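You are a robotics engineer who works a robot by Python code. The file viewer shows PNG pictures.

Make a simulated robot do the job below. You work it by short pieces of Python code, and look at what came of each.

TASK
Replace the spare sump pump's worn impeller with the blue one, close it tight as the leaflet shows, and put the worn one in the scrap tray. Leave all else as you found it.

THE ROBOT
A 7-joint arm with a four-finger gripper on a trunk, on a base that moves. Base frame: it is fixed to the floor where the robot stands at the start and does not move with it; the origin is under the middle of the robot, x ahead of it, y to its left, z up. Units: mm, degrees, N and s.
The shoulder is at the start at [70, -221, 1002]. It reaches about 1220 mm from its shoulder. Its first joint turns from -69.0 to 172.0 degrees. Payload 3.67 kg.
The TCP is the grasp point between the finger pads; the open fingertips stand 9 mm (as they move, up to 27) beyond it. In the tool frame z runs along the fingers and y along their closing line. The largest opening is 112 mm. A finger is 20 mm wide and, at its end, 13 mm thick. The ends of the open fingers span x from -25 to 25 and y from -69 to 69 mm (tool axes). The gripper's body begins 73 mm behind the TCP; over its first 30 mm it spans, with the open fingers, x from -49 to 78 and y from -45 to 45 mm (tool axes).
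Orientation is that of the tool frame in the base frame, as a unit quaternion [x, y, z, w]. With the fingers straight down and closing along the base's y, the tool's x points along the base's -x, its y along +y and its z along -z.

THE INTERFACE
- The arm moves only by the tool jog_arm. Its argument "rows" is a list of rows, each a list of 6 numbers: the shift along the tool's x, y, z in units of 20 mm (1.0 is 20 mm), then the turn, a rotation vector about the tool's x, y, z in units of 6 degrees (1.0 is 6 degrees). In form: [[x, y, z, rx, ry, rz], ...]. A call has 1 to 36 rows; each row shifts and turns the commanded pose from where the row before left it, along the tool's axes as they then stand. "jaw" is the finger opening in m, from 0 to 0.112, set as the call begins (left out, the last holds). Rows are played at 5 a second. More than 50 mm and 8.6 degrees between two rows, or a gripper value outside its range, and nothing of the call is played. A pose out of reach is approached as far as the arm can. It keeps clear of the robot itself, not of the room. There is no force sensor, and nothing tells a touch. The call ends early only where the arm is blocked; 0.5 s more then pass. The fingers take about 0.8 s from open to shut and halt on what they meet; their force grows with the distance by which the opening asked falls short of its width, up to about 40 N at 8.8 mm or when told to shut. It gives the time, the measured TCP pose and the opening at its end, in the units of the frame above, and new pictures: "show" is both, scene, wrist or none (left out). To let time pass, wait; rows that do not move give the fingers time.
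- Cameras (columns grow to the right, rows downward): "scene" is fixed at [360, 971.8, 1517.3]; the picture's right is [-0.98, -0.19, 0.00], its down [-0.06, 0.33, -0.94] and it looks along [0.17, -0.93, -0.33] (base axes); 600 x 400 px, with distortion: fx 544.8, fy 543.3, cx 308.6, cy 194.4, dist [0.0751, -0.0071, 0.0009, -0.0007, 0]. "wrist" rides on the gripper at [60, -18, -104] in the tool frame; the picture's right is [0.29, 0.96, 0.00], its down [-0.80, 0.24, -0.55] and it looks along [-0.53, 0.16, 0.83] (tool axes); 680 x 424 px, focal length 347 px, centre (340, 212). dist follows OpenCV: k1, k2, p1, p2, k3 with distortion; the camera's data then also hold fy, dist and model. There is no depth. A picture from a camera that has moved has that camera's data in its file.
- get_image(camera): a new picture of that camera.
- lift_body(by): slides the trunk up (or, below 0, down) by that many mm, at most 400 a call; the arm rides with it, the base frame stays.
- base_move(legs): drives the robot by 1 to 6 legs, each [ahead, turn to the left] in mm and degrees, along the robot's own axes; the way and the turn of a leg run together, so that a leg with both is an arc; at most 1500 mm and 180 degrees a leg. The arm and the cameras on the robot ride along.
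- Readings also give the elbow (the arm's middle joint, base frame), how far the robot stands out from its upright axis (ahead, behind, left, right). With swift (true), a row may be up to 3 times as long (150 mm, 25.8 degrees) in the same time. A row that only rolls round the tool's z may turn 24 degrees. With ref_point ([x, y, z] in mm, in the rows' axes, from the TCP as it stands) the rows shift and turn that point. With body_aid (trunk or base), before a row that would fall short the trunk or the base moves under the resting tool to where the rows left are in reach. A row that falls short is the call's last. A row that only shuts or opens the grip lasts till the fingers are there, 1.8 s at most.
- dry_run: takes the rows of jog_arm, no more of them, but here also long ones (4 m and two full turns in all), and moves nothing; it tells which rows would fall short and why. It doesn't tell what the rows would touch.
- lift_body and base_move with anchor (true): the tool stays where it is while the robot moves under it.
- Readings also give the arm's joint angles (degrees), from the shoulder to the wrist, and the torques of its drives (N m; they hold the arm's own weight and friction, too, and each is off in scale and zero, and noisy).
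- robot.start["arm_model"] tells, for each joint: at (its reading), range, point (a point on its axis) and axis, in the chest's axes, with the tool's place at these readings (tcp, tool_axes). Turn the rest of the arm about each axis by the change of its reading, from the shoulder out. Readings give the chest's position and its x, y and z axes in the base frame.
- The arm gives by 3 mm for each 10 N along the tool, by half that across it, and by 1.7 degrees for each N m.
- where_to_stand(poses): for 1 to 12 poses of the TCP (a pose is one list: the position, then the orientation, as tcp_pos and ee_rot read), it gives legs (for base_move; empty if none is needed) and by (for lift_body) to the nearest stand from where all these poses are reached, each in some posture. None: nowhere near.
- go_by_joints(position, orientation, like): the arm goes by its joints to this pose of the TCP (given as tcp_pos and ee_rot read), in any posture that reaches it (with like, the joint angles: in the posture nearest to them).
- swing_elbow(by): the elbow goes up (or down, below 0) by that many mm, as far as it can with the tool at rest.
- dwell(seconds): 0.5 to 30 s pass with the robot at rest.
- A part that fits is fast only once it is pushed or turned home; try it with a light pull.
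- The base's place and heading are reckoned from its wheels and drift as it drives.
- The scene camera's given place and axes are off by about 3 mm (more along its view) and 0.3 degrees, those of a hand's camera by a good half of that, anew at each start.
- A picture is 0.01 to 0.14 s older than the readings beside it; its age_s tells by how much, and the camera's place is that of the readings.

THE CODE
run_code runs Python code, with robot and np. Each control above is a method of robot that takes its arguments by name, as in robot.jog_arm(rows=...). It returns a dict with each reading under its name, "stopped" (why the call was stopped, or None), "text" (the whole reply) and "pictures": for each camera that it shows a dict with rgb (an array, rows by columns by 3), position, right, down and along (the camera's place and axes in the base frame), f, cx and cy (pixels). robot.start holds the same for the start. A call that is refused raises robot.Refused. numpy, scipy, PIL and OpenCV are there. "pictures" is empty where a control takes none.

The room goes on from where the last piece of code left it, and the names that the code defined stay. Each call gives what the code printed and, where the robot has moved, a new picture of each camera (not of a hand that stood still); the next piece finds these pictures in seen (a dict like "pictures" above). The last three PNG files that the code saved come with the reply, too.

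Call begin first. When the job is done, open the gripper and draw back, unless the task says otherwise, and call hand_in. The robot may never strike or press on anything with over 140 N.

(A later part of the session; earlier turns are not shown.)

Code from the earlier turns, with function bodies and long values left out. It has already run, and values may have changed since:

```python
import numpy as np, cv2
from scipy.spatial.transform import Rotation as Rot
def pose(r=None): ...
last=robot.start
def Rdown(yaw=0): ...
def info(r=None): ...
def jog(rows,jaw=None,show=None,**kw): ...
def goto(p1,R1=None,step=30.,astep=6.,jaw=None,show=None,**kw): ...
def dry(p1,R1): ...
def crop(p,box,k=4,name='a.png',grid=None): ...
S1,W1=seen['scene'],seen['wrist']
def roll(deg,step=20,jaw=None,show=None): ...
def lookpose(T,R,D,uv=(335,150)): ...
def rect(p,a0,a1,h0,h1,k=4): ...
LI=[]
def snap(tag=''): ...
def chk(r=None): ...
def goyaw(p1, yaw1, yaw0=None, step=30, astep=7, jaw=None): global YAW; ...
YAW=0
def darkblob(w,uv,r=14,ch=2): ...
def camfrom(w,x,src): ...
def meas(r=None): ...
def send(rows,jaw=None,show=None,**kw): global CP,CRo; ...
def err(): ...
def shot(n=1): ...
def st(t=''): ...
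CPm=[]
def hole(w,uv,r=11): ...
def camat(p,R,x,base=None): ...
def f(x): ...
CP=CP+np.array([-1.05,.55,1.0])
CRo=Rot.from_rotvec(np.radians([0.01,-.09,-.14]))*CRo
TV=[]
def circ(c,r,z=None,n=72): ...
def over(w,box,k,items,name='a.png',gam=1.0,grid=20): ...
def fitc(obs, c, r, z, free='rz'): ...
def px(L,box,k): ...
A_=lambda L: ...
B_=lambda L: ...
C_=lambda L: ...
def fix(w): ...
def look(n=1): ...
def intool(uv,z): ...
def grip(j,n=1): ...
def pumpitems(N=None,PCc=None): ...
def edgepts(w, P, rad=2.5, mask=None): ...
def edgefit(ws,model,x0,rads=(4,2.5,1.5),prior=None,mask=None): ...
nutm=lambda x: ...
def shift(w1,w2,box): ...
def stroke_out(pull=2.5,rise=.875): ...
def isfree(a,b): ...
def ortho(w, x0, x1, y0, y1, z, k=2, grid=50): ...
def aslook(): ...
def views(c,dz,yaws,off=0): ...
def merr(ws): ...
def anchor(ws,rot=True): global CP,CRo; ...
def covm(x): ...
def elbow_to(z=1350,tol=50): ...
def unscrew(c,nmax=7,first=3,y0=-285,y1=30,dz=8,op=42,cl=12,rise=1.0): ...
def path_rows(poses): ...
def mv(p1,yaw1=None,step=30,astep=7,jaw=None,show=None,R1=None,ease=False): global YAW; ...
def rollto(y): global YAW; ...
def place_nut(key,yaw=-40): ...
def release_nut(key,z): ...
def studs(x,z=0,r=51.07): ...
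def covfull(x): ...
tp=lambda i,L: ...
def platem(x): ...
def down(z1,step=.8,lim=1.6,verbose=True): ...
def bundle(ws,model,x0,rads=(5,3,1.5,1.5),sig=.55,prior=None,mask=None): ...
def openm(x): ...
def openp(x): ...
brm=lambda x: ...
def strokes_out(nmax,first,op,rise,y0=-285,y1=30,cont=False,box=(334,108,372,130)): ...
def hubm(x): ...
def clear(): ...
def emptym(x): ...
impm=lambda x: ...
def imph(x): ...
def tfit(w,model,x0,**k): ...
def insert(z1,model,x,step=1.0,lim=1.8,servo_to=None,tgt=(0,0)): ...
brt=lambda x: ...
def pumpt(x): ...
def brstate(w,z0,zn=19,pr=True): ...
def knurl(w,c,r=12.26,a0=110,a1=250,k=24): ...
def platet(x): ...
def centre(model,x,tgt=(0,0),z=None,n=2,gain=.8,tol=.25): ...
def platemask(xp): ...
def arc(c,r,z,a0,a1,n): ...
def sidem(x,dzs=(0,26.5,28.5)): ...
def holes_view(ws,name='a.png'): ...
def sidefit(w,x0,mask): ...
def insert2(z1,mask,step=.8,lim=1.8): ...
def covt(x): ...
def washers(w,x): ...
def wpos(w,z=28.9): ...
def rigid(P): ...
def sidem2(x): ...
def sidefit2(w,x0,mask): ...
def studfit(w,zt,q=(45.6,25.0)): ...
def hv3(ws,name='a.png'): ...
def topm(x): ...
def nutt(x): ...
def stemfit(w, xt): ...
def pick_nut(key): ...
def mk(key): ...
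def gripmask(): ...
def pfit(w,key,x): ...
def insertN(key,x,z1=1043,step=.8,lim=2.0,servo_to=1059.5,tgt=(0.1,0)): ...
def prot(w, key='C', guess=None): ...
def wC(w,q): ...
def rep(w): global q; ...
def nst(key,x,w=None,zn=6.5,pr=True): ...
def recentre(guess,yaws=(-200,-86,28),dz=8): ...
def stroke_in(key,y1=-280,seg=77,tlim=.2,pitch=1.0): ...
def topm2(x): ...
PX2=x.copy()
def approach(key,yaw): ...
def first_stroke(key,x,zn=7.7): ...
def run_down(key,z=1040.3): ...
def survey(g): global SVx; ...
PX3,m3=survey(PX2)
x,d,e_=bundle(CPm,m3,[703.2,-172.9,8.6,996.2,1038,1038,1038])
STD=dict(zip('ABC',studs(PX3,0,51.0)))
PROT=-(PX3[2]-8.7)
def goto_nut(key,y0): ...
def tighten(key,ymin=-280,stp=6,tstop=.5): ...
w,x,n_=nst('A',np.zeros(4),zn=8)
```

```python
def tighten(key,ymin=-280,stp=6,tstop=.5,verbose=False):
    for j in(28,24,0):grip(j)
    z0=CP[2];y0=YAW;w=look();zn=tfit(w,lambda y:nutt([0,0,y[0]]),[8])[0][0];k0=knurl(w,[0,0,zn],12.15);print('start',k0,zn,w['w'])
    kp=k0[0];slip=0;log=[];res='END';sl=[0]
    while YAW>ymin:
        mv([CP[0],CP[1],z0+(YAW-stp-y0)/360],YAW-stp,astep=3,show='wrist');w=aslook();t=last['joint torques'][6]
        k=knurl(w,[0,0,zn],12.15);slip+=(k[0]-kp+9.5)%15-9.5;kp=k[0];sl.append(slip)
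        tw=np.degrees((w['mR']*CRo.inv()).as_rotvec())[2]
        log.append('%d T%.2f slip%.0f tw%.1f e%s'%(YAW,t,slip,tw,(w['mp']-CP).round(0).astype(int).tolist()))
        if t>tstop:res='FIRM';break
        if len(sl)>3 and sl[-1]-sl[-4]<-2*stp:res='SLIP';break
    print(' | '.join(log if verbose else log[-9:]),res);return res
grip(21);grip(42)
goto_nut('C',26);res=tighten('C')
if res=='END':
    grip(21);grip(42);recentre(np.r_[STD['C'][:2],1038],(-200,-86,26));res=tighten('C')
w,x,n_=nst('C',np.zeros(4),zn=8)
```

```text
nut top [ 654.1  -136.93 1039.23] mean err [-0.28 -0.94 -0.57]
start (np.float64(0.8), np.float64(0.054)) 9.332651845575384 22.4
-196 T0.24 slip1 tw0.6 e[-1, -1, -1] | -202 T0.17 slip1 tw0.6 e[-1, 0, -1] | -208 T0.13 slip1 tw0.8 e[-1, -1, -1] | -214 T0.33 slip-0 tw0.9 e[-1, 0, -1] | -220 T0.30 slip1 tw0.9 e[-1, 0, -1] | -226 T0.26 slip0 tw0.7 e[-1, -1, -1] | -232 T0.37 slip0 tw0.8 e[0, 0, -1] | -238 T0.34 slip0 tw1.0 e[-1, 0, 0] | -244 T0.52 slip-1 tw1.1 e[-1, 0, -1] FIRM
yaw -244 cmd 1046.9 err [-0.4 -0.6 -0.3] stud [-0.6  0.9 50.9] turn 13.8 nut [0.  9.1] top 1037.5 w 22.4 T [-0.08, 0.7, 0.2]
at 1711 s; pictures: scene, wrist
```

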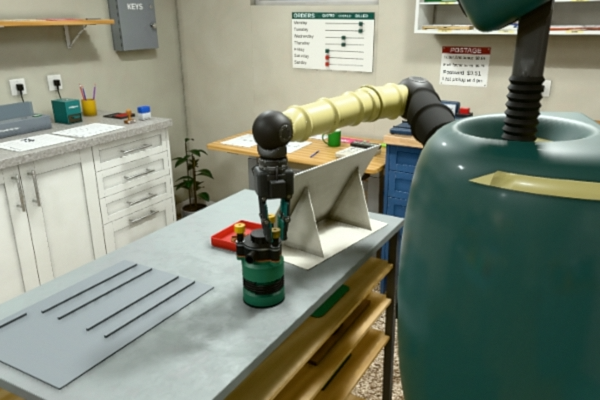

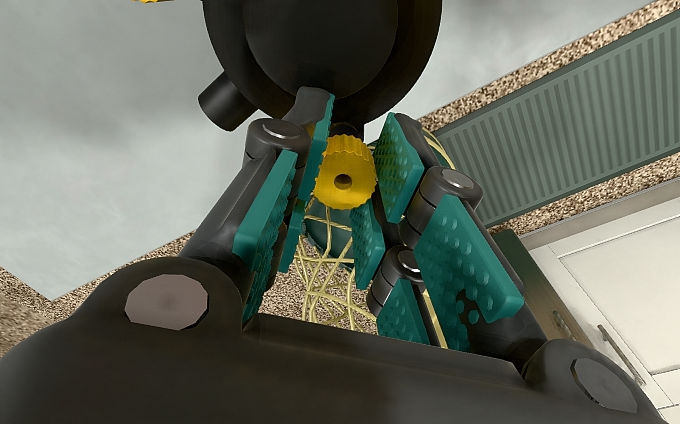

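```python
def T7(n=4):
    return float(np.mean([send([[0]*6])['joint torques'][6] for i in range(n)]))
def scene_pump():
    return robot.get_image(camera='scene')['pictures']['scene']
def snug(key,ymin=-290,stp=4,tstop=.58,regrip=True):
    if regrip:
        for j in(28,24,0):grip(j)
    w=look();zn=tfit(w,lambda y:nutt([0,0,y[0]]),[8])[0][0];kp=knurl(w,[0,0,zn],12.15)[0];slip=0;sl=[0];res='END';S0_=scene_pump()
    while YAW-stp>ymin:
        mv(CP,YAW-stp,astep=2,show='wrist');w=aslook();t=T7()
        k=knurl(w,[0,0,zn],12.15);slip+=(k[0]-kp+9)%15-9;kp=k[0];sl.append(slip)
        sh=shift(S0_,scene_pump(),(240,272,290,312))[0]
        tw=np.degrees((w['mR']*CRo.inv()).as_rotvec())[2]
        print('%d T%.2f slip%.1f tw%.1f sc%s'%(YAW,t,slip,tw,sh.tolist()),end=' | ')
        if t>tstop:res='FIRM';break
        if np.abs(sh).max()>=.75:res='PUMP MOVES';break
        if len(sl)>3 and sl[-1]-sl[-4]<-2.2*stp:res='SLIP';break
    print(res);return res
res=snug('C',regrip=False)
```

```text
-248 T0.14 slip0.4 tw1.2 sc[0.0, 0.0] | -252 T0.22 slip0.4 tw0.9 sc[0.0, 0.0] | -256 T0.62 slip-1.8 tw1.7 sc[0.0, 0.0] | FIRM
at 1717 s; pictures: scene, wrist
```

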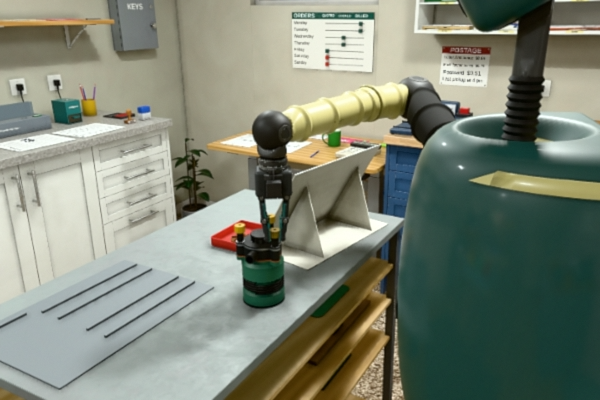

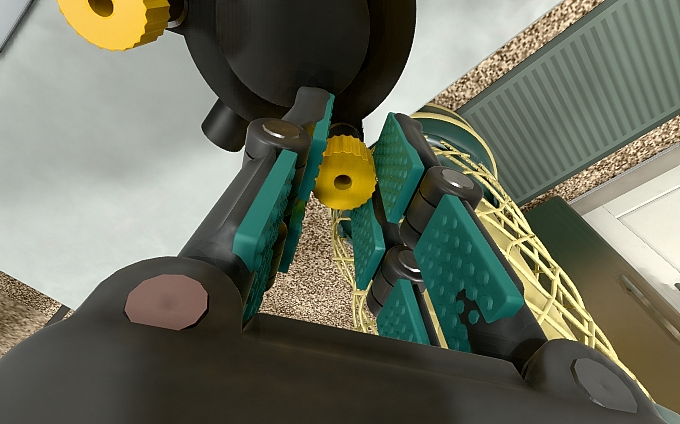

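```python
import inspect
grip(21);grip(42)
print(STD,PROT,YAW,CP)
goto_nut('B',26)
print(YAW,CP)
```

```text
{'A': array([ 741.68, -147.94,    0.  ]), 'B': array([ 687.88, -218.01,    0.  ]), 'C': array([ 654.1 , -136.39,    0.  ])} -13.78553017098941 -256 [ 654.43 -136.05 1046.91]
nut top [ 687.42 -218.91 1038.67] mean err [-0.13 -1.34  0.2 ]
26 [ 687.53 -217.53 1046.55]
at 1729 s; pictures: scene, wrist
```

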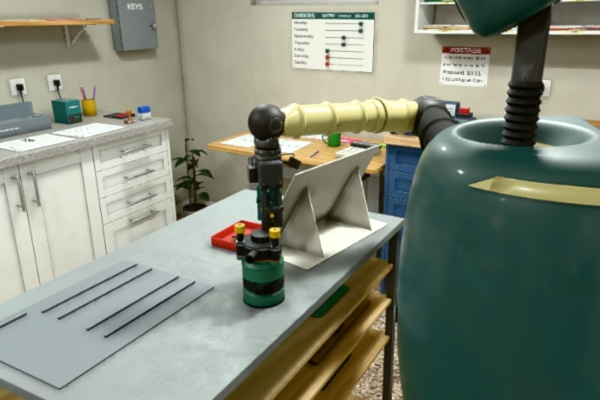

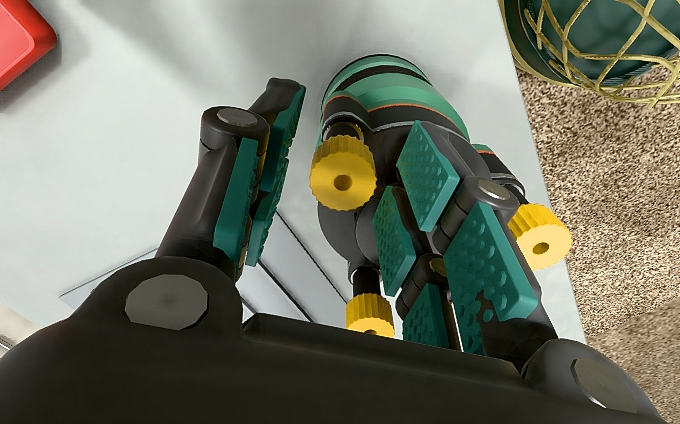

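```python
r=tighten('B',verbose=True);print(YAW,CP)
```

```text
start (np.float64(5.7), np.float64(0.143)) 8.20504285702795 21.9
20 T-0.04 slip0 tw0.2 e[0, -1, -1] | 14 T0.04 slip0 tw-0.2 e[0, -1, -1] | 8 T-0.12 slip0 tw0.2 e[-1, -1, -1] | 2 T-0.11 slip0 tw0.0 e[0, -1, -1] | -4 T0.01 slip0 tw0.2 e[0, -1, -1] | -10 T0.06 slip0 tw-0.0 e[0, -1, -1] | -16 T-0.02 slip0 tw0.3 e[0, -1, 0] | -22 T0.09 slip0 tw0.0 e[0, -1, -1] | -28 T-0.02 slip0 tw-0.0 e[0, -2, -1] | -34 T0.06 slip0 tw0.3 e[-1, -2, 0] | -40 T0.11 slip0 tw0.1 e[0, -1, 0] | -46 T0.08 slip0 tw0.1 e[0, -1, -1] | -52 T-0.08 slip-0 tw0.2 e[0, -1, 0] | -58 T0.04 slip0 tw-0.1 e[0, -1, 0] | -64 T-0.10 slip-0 tw0.2 e[0, -1, 0] | -70 T-0.09 slip0 tw0.1 e[0, -2, 0] | -76 T0.03 slip-0 tw-0.1 e[-1, -1, -1] | -82 T0.12 slip-0 tw0.3 e[-1, -1, 0] | -88 T0.07 slip0 tw-0.1 e[0, -1, 0] | -94 T0.17 slip0 tw0.2 e[0, -1, -1] | -100 T-0.02 slip-0 tw0.2 e[-1, -2, 0] | -106 T-0.13 slip-0 tw0.1 e[0, -1, 0] | -112 T-0.17 slip-1 tw-0.0 e[-1, -1, 0] | -118 T0.11 slip-0 tw0.3 e[0, -1, -1] | -124 T-0.15 slip-0 tw0.2 e[0, -1, 0] | -130 T-0.03 slip-1 tw0.2 e[0, 0, 0] | -136 T0.27 slip-1 tw0.0 e[-1, -1, -1] | -142 T-0.08 slip-1 tw0.3 e[-1, -1, 0] | -148 T0.04 slip-1 tw0.1 e[-1, -1, 0] | -154 T0.02 slip-1 tw0.4 e[-1, -1, -1] | -160 T0.11 slip-1 tw0.2 e[0, 0, 0] | -166 T0.13 slip-1 tw0.4 e[-1, -1, 0] | -172 T0.06 slip-1 tw0.3 e[-1, 0, -1] | -178 T0.02 slip-1 tw0.4 e[0, -1, -1] | -184 T0.12 slip-1 tw0.3 e[-1, 0, 0] | -190 T0.24 slip-1 tw0.5 e[0, -1, -1] | -196 T0.18 slip-1 tw0.5 e[0, 0, -1] | -202 T0.09 slip-1 tw0.3 e[0, 0, 0] | -208 T0.04 slip-1 tw0.4 e[0, 0, -1] | -214 T0.02 slip-1 tw0.4 e[0, 0, 0] | -220 T0.04 slip-0 tw0.6 e[0, 0, 0] | -226 T0.01 slip-1 tw0.5 e[0, 0, 0] | -232 T0.20 slip-1 tw0.3 e[0, 0, 0] | -238 T0.17 slip-1 tw0.5 e[0, -1, -1] |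 -244 T0.10 slip-1 tw0.2 e[0, 0, 0] | -250 T0.06 slip-2 tw0.5 e[0, -1, 0] | -256 T0.19 slip-2 tw0.4 e[-1, 0, 0] | -262 T0.27 slip-1 tw0.4 e[0, 0, 0] | -268 T0.07 slip-2 tw0.8 e[0, 0, 0] | -274 T0.34 slip-1 tw0.5 e[0, 0, 0] | -280 T0.34 slip-2 tw0.5 e[0, -1, 0] END
-280 [ 687.53 -217.53 1045.75]
at 1776 s; pictures: scene, wrist
```

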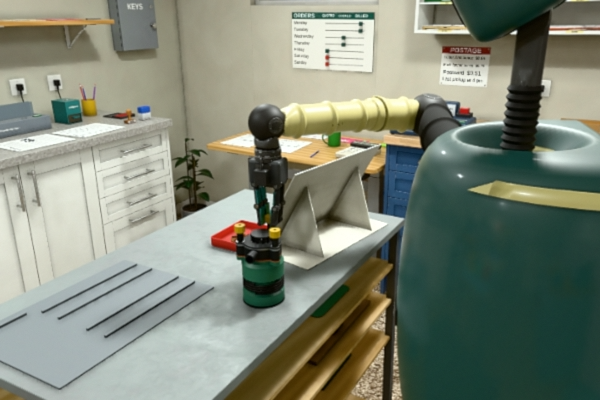

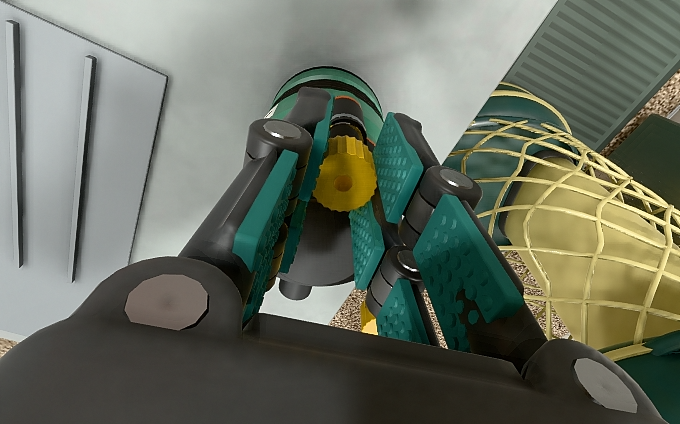

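```python
grip(21);grip(42);recentre(np.r_[STD['B'][:2],1038],(-250,-150,-50))
r=snug('B');print(YAW,CP)
```

```text
nut top [ 687.59 -218.32 1037.8 ] mean err [ 0.39 -0.3  -0.39]
-54 T0.18 slip0.0 tw0.7 sc[0.0, 0.0] | -58 T0.14 slip-0.3 tw0.7 sc[0.0, 0.0] | -62 T0.09 slip-0.4 tw0.7 sc[0.0, 0.0] | -66 T0.15 slip-0.5 tw0.7 sc[0.0, 0.0] | -70 T0.10 slip-0.6 tw0.5 sc[0.0, 0.0] | -74 T0.07 slip-0.8 tw0.8 sc[0.0, 0.0] | -78 T0.14 slip-0.8 tw0.8 sc[0.0, 0.0] | -82 T0.12 slip-0.7 tw0.7 sc[0.0, 0.0] | -86 T0.66 slip-2.1 tw1.4 sc[0.0, 0.0] | FIRM
-86 [ 687.2  -218.07 1046.15]
at 1804 s; pictures: scene, wrist
```

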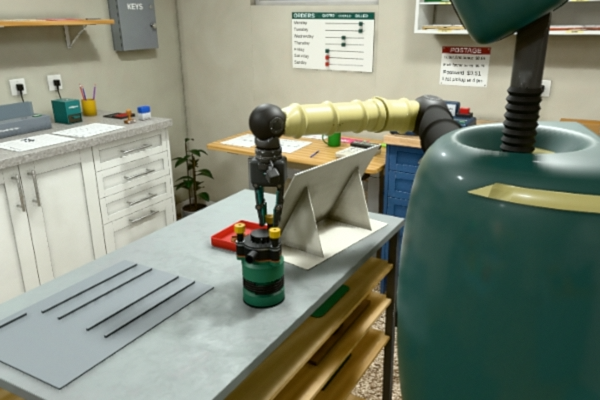

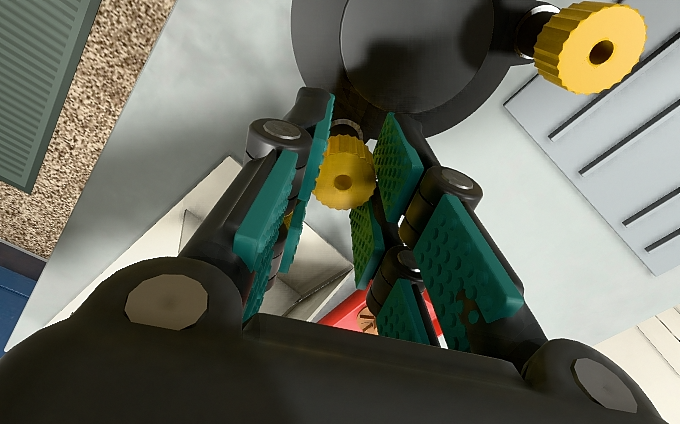

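```python
grip(21);grip(42)
goto_nut('A',-50);r=snug('A');print(YAW,CP)
```

```text
nut top [ 742.06 -149.27 1036.99] mean err [ 0.59 -0.94 -0.75]
-54 T0.46 slip-2.3 tw1.5 sc[0.0, 0.0] | -58 T0.27 slip-7.1 tw0.8 sc[0.0, 0.0] | -62 T0.39 slip-10.3 tw1.1 sc[0.0, 0.0] | SLIP
-62 [ 741.44 -148.25 1045.74]
at 1827 s; pictures: scene, wrist
```

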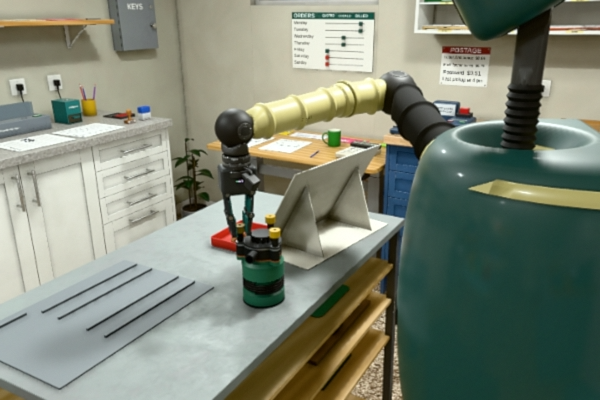

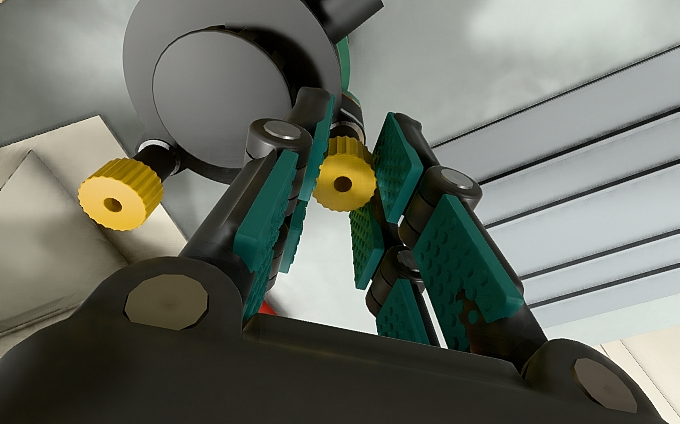

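```python
grip(21);grip(42);recentre(np.r_[STD['A'][:2],1037.5],(-20,-140,-86))
r=snug('A',stp=2,tstop=.62);print(YAW,CP)
```

```text
nut top [ 741.8  -149.2  1037.83] mean err [-0.02 -1.01 -0.05]
-88 T0.25 slip-0.6 tw0.9 sc[0.0, 0.0] | -90 T0.41 slip-2.2 tw1.0 sc[0.0, 0.0] | -92 T0.38 slip-4.2 tw0.9 sc[0.0, 0.0] | -94 T0.48 slip-6.2 tw1.1 sc[0.0, 0.0] | SLIP
-94 [ 741.84 -148.22 1045.94]
at 1844 s; pictures: scene, wrist
```

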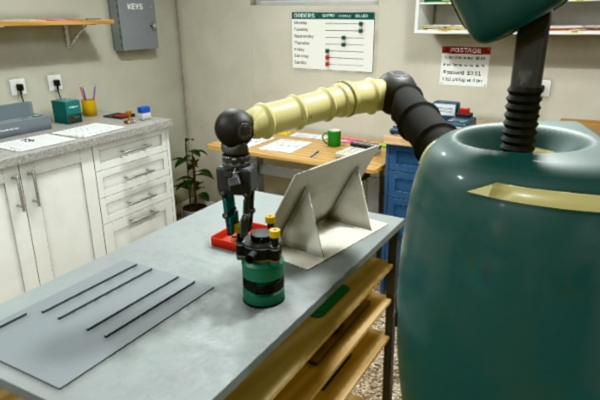

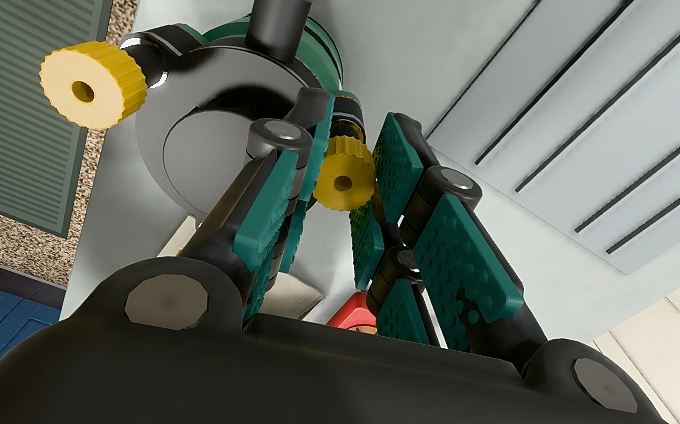

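```python
grip(21);grip(42)
goto_nut('C',-50);r=snug('C',stp=2,tstop=.62);print(YAW,CP)
grip(21);grip(42)
goto_nut('B',-50);r=snug('B',stp=2,tstop=.62);print(YAW,CP)
grip(21);grip(42)
```

```text
nut top [ 654.05 -135.99 1038.43] mean err [-0.09  0.47 -0.48]
-52 T0.36 slip-0.5 tw1.0 sc[0.0, 0.0] | -54 T0.34 slip-2.1 tw1.0 sc[0.0, 0.0] | -56 T0.50 slip-3.4 tw1.0 sc[0.0, 0.0] | -58 T0.52 slip-5.1 tw1.4 sc[0.0, 0.0] | SLIP
-58 [ 654.18 -136.48 1046.92]
nut top [ 687.03 -218.07 1038.16] mean err [ 0.31 -0.42  0.03]
-52 T0.57 slip-0.2 tw1.3 sc[0.0, 0.0] | -54 T0.81 slip-1.2 tw2.1 sc[0.0, 0.0] | FIRM
-54 [ 686.67 -217.73 1046.15]
at 1893 s; pictures: scene, wrist
```

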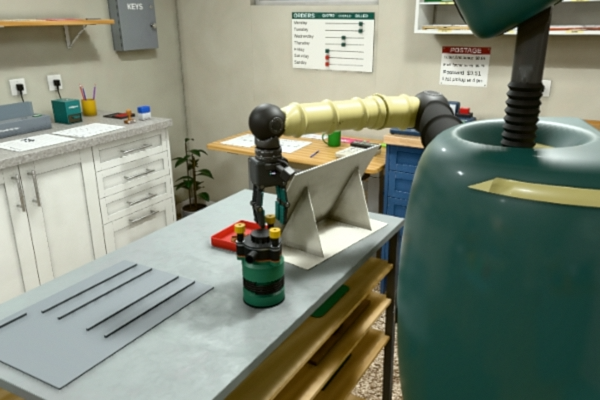

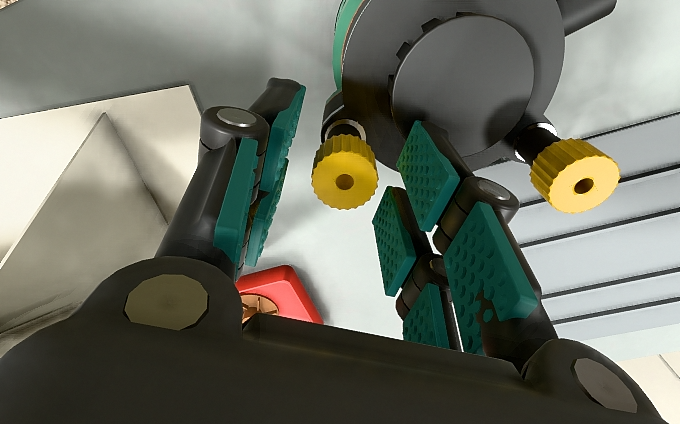

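```python
xs,ms=survey(PX3)
from PIL import Image
im=np.vstack([np.hstack([SVx[0]['rgb'],SVx[1]['rgb']]),np.hstack([SVx[2]['rgb'],SVx[4]['rgb']])])
Image.fromarray(im).save('final_survey.png')
```

```text
anchor [-0.29 -0.36 -0.46] [-0.04 -0.1  -0.07]
pump [ 694.08 -167.83   21.77  995.22] nuts over cover (A,B,C) [42.07 42.02 42.14] 0.24
at 1907 s; pictures: scene, wrist, final_survey.png
```

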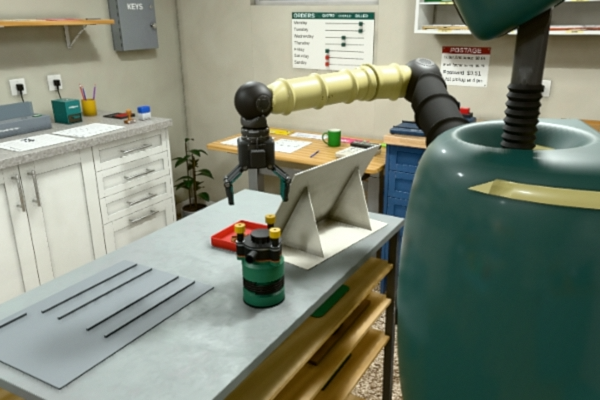

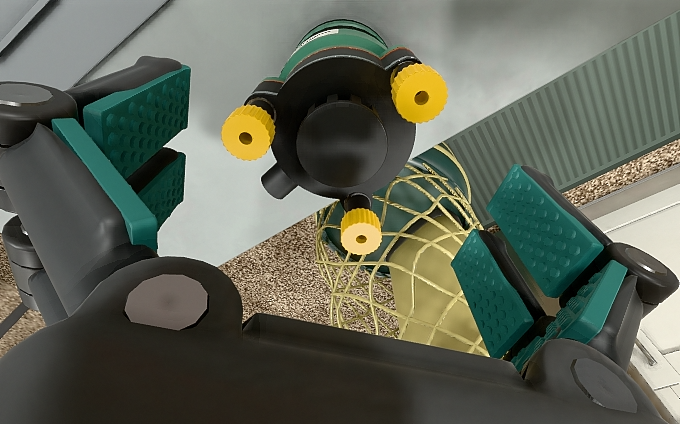

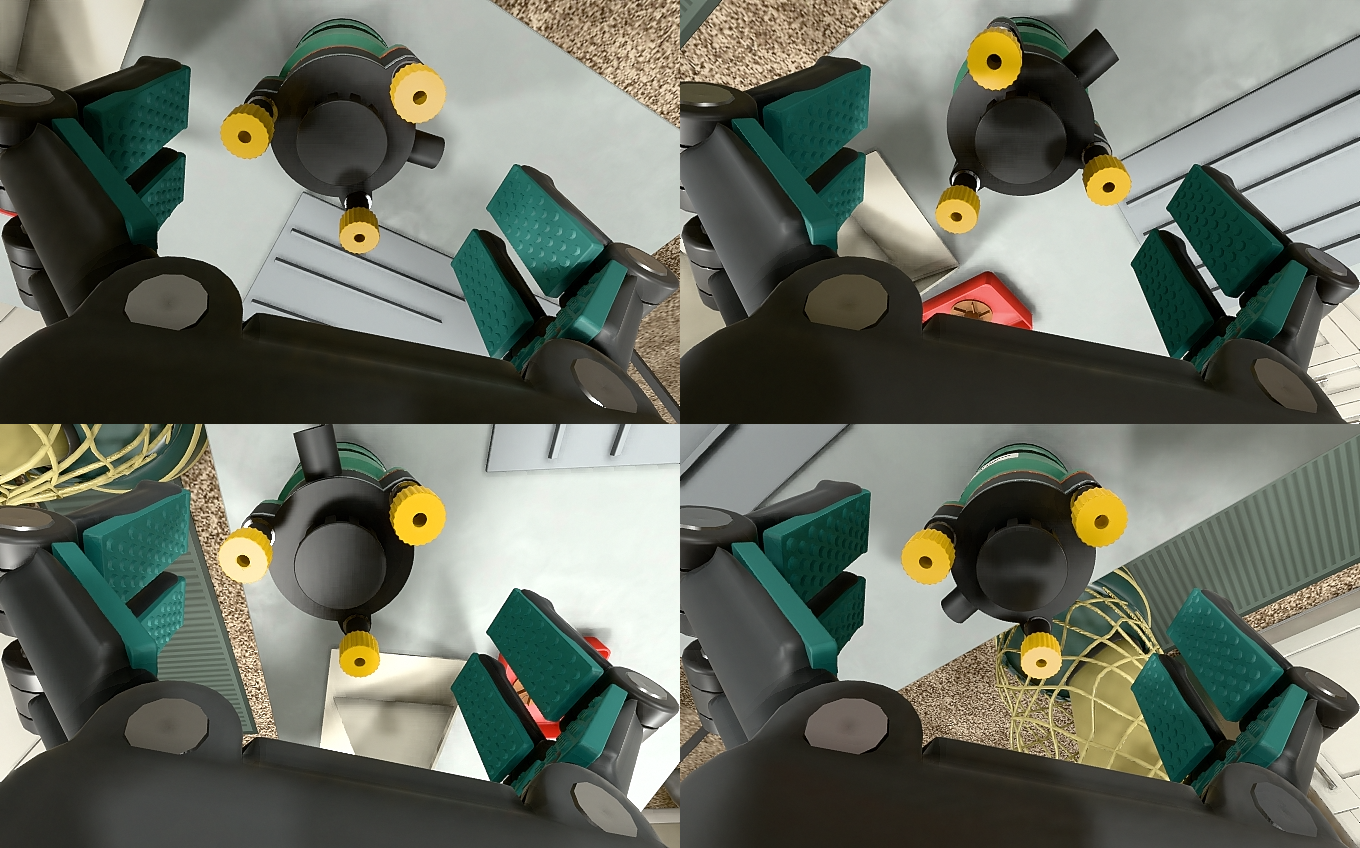

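```python
for k,v in list(globals().items()):
    if isinstance(v,list) and v and isinstance(v[0],dict) and 'rgb' in v[0]:
        print(k,len(v),[np.round(w.get('mp',w['position'])).astype(int).tolist() for w in v][:6])
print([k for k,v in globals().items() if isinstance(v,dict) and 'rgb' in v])
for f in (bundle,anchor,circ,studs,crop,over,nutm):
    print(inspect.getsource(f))
```

```text
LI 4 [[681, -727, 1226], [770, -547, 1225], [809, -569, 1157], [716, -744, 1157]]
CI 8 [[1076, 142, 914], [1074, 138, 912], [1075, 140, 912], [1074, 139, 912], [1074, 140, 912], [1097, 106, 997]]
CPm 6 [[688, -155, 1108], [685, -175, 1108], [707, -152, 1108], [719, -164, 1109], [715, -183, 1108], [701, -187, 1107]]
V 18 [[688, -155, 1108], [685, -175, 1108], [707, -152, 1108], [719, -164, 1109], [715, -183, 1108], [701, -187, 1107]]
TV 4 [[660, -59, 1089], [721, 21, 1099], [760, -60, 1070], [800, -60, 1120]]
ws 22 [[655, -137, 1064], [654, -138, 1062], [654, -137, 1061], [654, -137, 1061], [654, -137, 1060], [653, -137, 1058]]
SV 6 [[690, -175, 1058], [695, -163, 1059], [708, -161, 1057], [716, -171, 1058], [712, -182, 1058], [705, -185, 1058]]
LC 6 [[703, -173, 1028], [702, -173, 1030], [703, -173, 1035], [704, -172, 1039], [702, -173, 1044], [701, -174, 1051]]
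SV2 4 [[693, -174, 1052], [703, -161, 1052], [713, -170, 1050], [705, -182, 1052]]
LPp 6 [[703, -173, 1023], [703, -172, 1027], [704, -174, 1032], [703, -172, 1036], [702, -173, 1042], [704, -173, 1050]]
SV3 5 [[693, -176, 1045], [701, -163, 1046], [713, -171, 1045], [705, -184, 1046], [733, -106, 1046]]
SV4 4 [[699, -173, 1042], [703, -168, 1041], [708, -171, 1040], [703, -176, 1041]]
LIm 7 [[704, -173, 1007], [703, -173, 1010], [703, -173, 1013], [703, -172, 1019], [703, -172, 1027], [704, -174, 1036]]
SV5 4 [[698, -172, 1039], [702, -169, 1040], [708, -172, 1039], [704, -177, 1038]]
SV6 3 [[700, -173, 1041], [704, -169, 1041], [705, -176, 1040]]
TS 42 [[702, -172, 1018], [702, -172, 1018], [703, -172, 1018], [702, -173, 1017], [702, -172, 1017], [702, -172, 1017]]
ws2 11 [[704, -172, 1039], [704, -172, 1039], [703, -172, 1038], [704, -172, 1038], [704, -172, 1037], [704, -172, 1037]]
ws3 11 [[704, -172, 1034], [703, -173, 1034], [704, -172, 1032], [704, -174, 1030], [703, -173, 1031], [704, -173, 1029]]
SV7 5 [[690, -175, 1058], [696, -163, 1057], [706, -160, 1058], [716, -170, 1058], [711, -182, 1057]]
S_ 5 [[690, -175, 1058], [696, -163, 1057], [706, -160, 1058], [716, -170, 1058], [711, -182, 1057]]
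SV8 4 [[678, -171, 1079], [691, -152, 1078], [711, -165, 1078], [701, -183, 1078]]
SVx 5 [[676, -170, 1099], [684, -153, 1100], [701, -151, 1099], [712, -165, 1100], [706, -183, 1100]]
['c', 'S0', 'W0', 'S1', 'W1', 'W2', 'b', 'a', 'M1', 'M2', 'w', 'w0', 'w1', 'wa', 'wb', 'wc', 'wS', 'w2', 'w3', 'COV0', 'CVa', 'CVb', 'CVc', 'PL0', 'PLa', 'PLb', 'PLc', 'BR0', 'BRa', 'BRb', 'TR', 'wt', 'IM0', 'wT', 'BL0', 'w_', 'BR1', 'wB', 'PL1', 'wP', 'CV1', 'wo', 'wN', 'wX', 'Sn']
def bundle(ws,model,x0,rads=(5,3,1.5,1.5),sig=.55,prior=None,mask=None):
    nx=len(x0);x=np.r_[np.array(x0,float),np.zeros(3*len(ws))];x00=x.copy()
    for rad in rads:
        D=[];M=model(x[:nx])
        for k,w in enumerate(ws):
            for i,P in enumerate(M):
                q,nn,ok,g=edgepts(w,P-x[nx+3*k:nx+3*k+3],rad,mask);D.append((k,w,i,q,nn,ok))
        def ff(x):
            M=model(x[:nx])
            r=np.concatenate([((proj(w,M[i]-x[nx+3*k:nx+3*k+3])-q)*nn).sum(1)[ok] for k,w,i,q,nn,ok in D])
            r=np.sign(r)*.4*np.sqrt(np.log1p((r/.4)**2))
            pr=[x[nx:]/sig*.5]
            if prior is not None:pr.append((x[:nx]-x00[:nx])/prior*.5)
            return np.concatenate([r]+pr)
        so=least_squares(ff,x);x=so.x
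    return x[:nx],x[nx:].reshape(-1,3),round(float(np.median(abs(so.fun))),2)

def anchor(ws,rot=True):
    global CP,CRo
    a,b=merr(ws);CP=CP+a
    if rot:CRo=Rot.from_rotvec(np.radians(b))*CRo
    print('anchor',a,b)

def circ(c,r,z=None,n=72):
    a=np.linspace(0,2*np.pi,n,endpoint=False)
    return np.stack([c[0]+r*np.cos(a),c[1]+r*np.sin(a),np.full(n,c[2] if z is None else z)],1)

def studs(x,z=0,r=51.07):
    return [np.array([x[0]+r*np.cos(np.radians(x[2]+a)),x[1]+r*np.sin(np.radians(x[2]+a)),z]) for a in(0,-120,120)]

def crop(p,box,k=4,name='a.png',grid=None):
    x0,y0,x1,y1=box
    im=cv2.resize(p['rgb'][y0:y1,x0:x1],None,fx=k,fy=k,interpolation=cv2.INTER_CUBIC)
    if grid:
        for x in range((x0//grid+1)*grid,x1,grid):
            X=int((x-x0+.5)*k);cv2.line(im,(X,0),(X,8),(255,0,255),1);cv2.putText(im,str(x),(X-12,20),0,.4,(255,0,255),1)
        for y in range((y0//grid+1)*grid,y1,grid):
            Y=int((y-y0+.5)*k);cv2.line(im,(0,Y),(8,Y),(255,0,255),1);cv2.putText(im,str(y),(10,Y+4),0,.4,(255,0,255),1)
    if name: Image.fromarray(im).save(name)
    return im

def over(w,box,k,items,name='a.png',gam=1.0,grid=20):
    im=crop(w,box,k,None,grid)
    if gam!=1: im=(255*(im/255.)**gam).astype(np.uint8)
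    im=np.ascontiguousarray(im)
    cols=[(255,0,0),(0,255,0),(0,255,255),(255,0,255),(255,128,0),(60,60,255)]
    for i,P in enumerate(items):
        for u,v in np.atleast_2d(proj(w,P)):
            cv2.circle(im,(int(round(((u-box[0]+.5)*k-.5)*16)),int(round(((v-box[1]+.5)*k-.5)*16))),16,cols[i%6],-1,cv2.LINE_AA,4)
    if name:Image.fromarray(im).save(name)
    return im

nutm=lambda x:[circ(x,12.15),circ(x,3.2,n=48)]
at 1907 s; pictures: none, as the robot has not moved
```

```python
def yawof(w):
    ys=np.arange(-290,40,.25)
    e=[(w['mR']*Rdown(y).inv()).magnitude() for y in ys];i=int(np.argmin(e));return ys[i],np.degrees(e[i])
print([yawof(w) for w in CPm]);print([yawof(w) for w in TV])
x0_,d0_,e0_=bundle(CPm,ms,[703.2,-172.9,8.5,996.2,1038,1038,1038]);print('orig',x0_,x0_[4:]-x0_[3],e0_)
dth=xs[2]-x0_[2];Rz=Rot.from_euler('z',dth,degrees=True)
NEW=[None]*6
ordr=sorted(range(6),key=lambda i:yawof(CPm[i])[0])
for i in ordr:
    w=CPm[i];y=yawof(w)[0]+dth
    if y>28:y-=360
    if y<-285: print('skip',i,y);continue
    p=np.r_[xs[:2],0]+Rz.apply(w['mp']-np.r_[x0_[:2],0])
    mv(p,y);NEW[i]=look()
NW=[w for w in NEW if w]
x1_,d1_,e1_=bundle(NW,ms,xs);print('now',x1_,x1_[4:]-x1_[3],e1_)
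ii=[i for i in range(6) if NEW[i]][:3]
box=(220,20,460,260)
Image.fromarray(np.vstack([np.hstack([crop(CPm[i],box,2,None) for i in ii]),np.hstack([crop(NEW[i],box,2,None) for i in ii])])).save('cmp.png')
```

```text
[(np.float64(-60.25), np.float64(0.2451166357854777)), (np.float64(0.0), np.float64(0.24385507199954387)), (np.float64(-120.25), np.float64(0.03937961804971615)), (np.float64(-180.25), np.float64(0.10117575718200959)), (np.float64(-240.25), np.float64(0.10830954727424573)), (np.float64(-290.0), np.float64(0.3547075399150874))]
[(np.float64(-129.75), np.float64(0.26530875928609865)), (np.float64(-129.75), np.float64(0.2034851597963909)), (np.float64(-129.75), np.float64(0.161478281846642)), (np.float64(-129.75), np.float64(0.21126282161814466))]
orig [ 703.23 -172.87    8.49  995.84 1037.46 1037.51 1037.59] [41.62 41.67 41.75] 0.23
now [ 694.19 -167.86   21.78  995.93 1037.67 1037.73 1037.84] [41.74 41.81 41.91] 0.23
at 1922 s; pictures: scene, wrist, cmp.png
```

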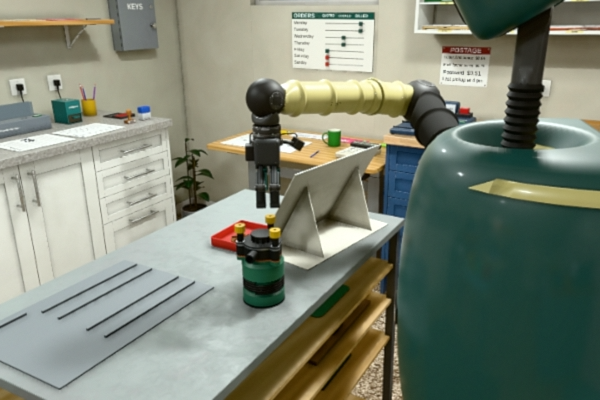

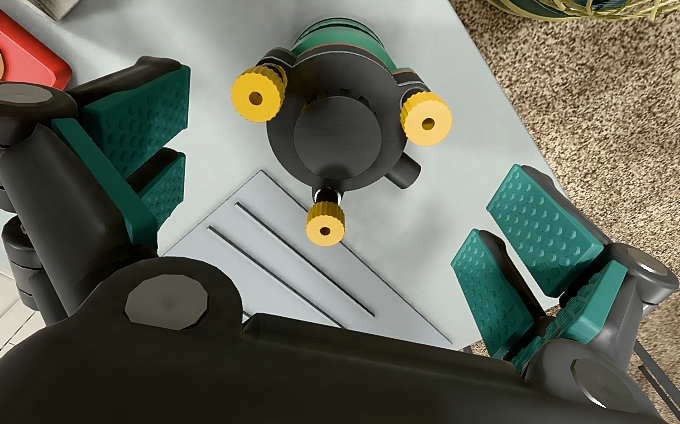

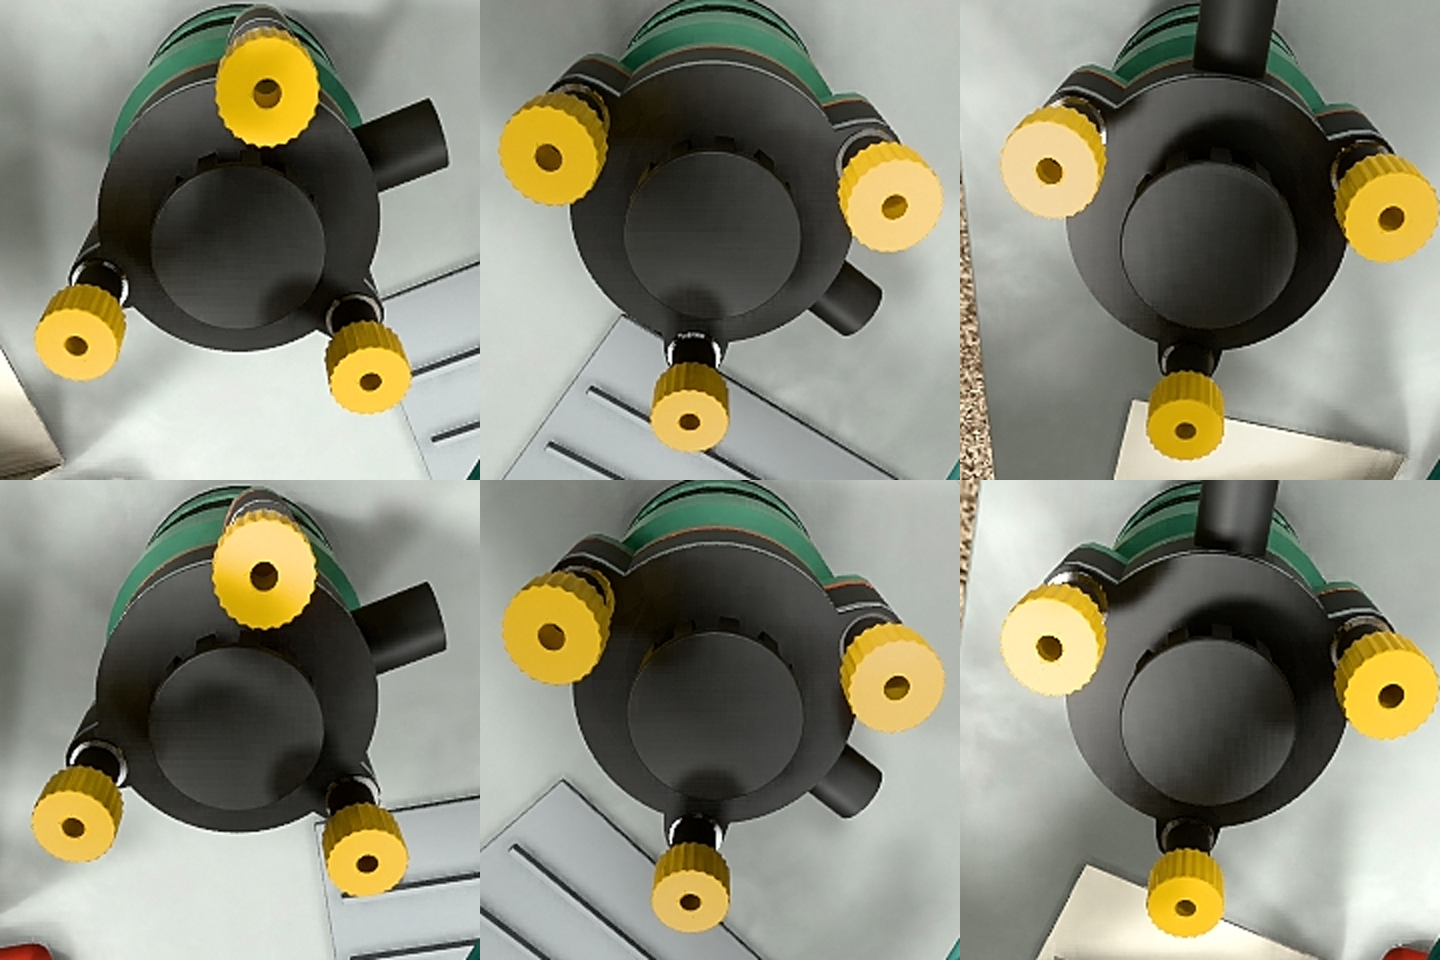

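```python
mv([CP[0],CP[1],1200],step=15)
mv([760,-300,1220],-100,step=20)
wF=look()
print(wF['mp'],last.get('stopped'))
a_=np.hstack([crop(S1,(180,130,420,330),3,None),crop(robot.get_image(camera='scene')['pictures']['scene'],(180,130,420,330),3,None)])
Image.fromarray(a_).save('scene_cmp.png')
Image.fromarray(np.vstack([np.hstack([LI[0]['rgb'],LI[1]['rgb']]),np.hstack([LI[2]['rgb'],LI[3]['rgb']])])).save('leaf.png')
```

```text
[ 760.45 -300.15 1220.72] None
at 1928 s; pictures: scene, wrist, scene_cmp.png, leaf.png
```

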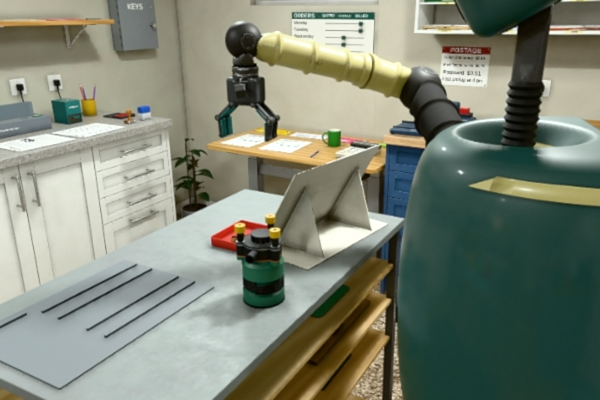

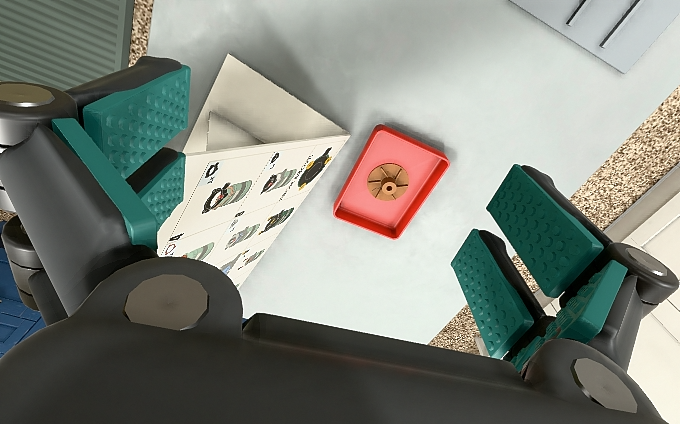

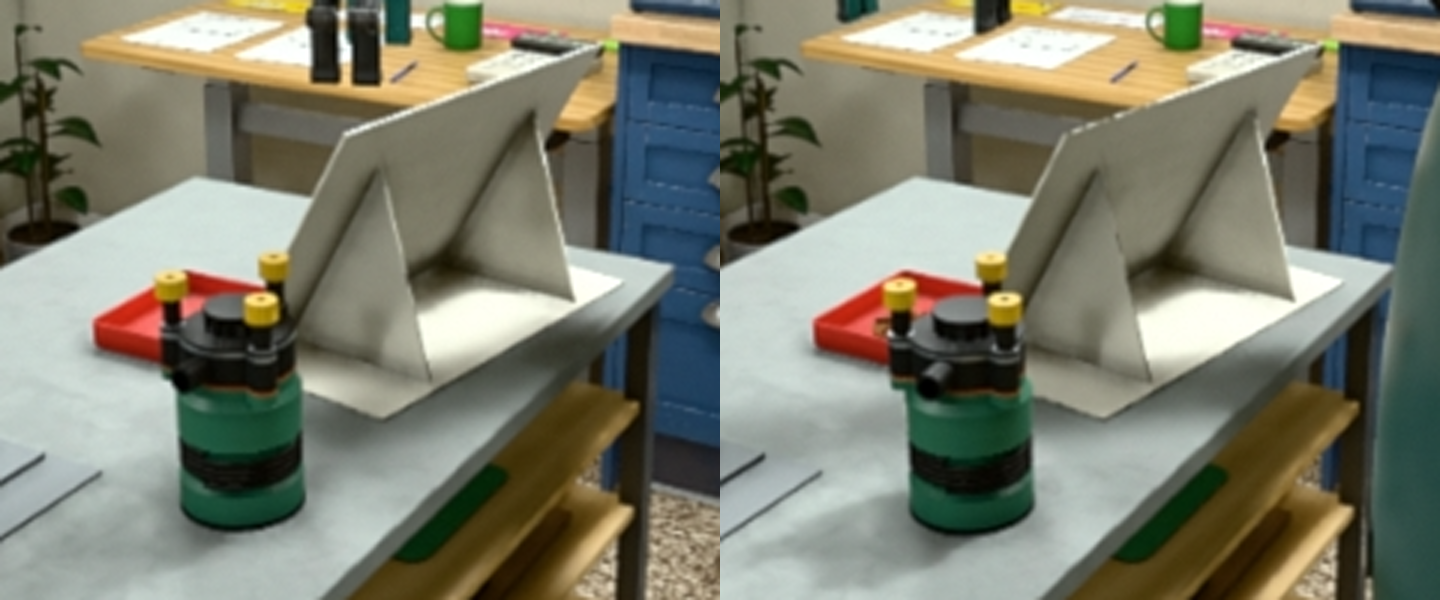

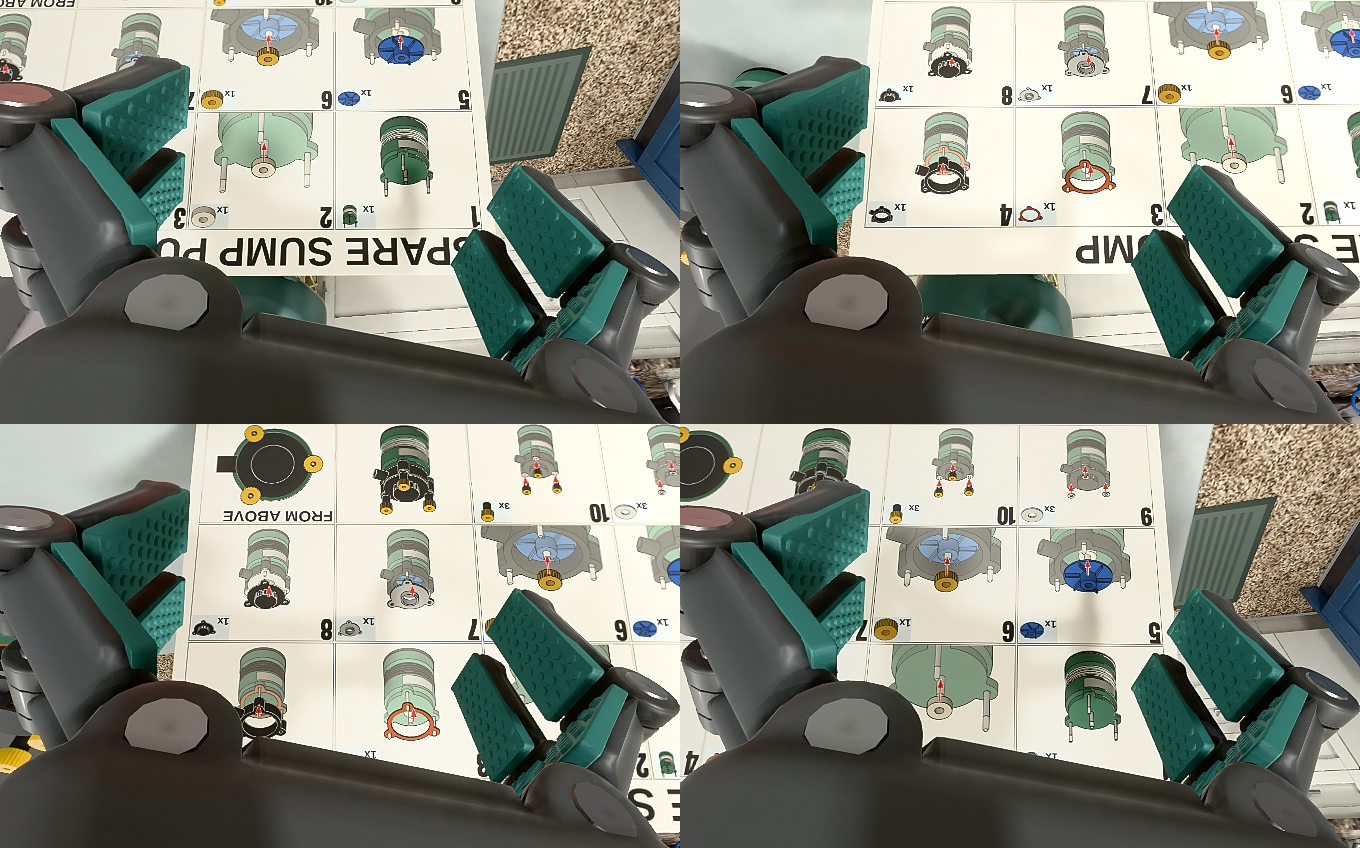

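```python
mv([700,-120,1300],-100,step=20)
r=robot.dwell(seconds=2);print(r['text'][:600])
```

```text
clock: 1932.5
tcp_pos: [699.8, -120.1, 1299.9]
ee_rot: [0.767, 0.642, 0.0, 0.0]
gripper_width: 111.7
joint angles: [152.7, 62.6, 57.9, 117.9, 124.9, 100.6, -28.5]
joint torques: [22.99, -32.23, 10.42, -5.73, 0.14, 0.13, 0.16]
elbow: [385.2, -465.9, 1413.3]
trunk travel left (down, up): [-631.0, 209.0]
robot x, y, heading: [164.9, 206.4, 0.7]
stands out: [610.0, 280.0, 300.0, 762.0]
chest position: [167.5, 198.3, 1184.2]
chest axes: [[0.9999, 0.013, -0.0001], [-0.013, 0.9999, 0.0005], [0.0001, -0.0005, 1.0]]
at 1932 s; pictures: scene, wrist
```

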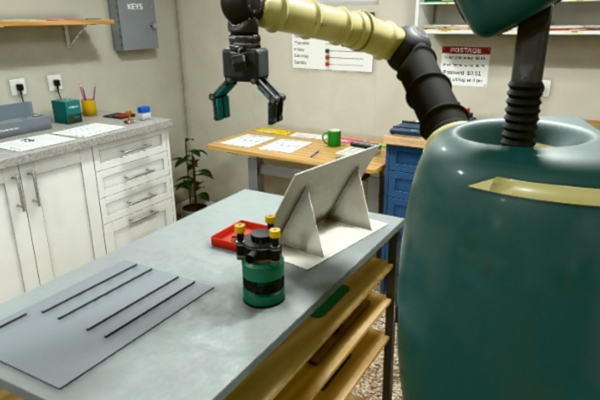

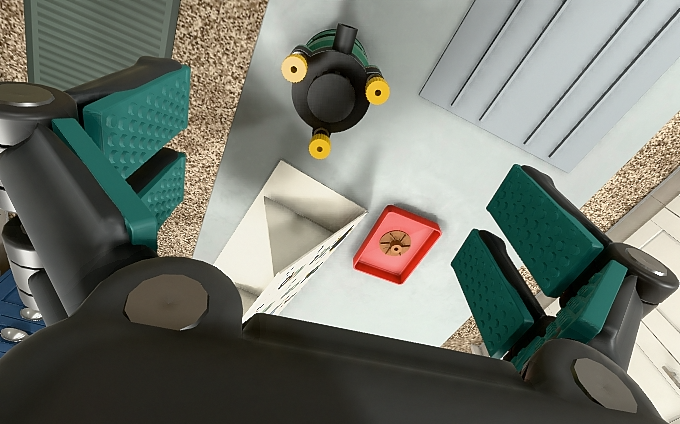

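Request:
hand_in()

```text
Handed in.
```

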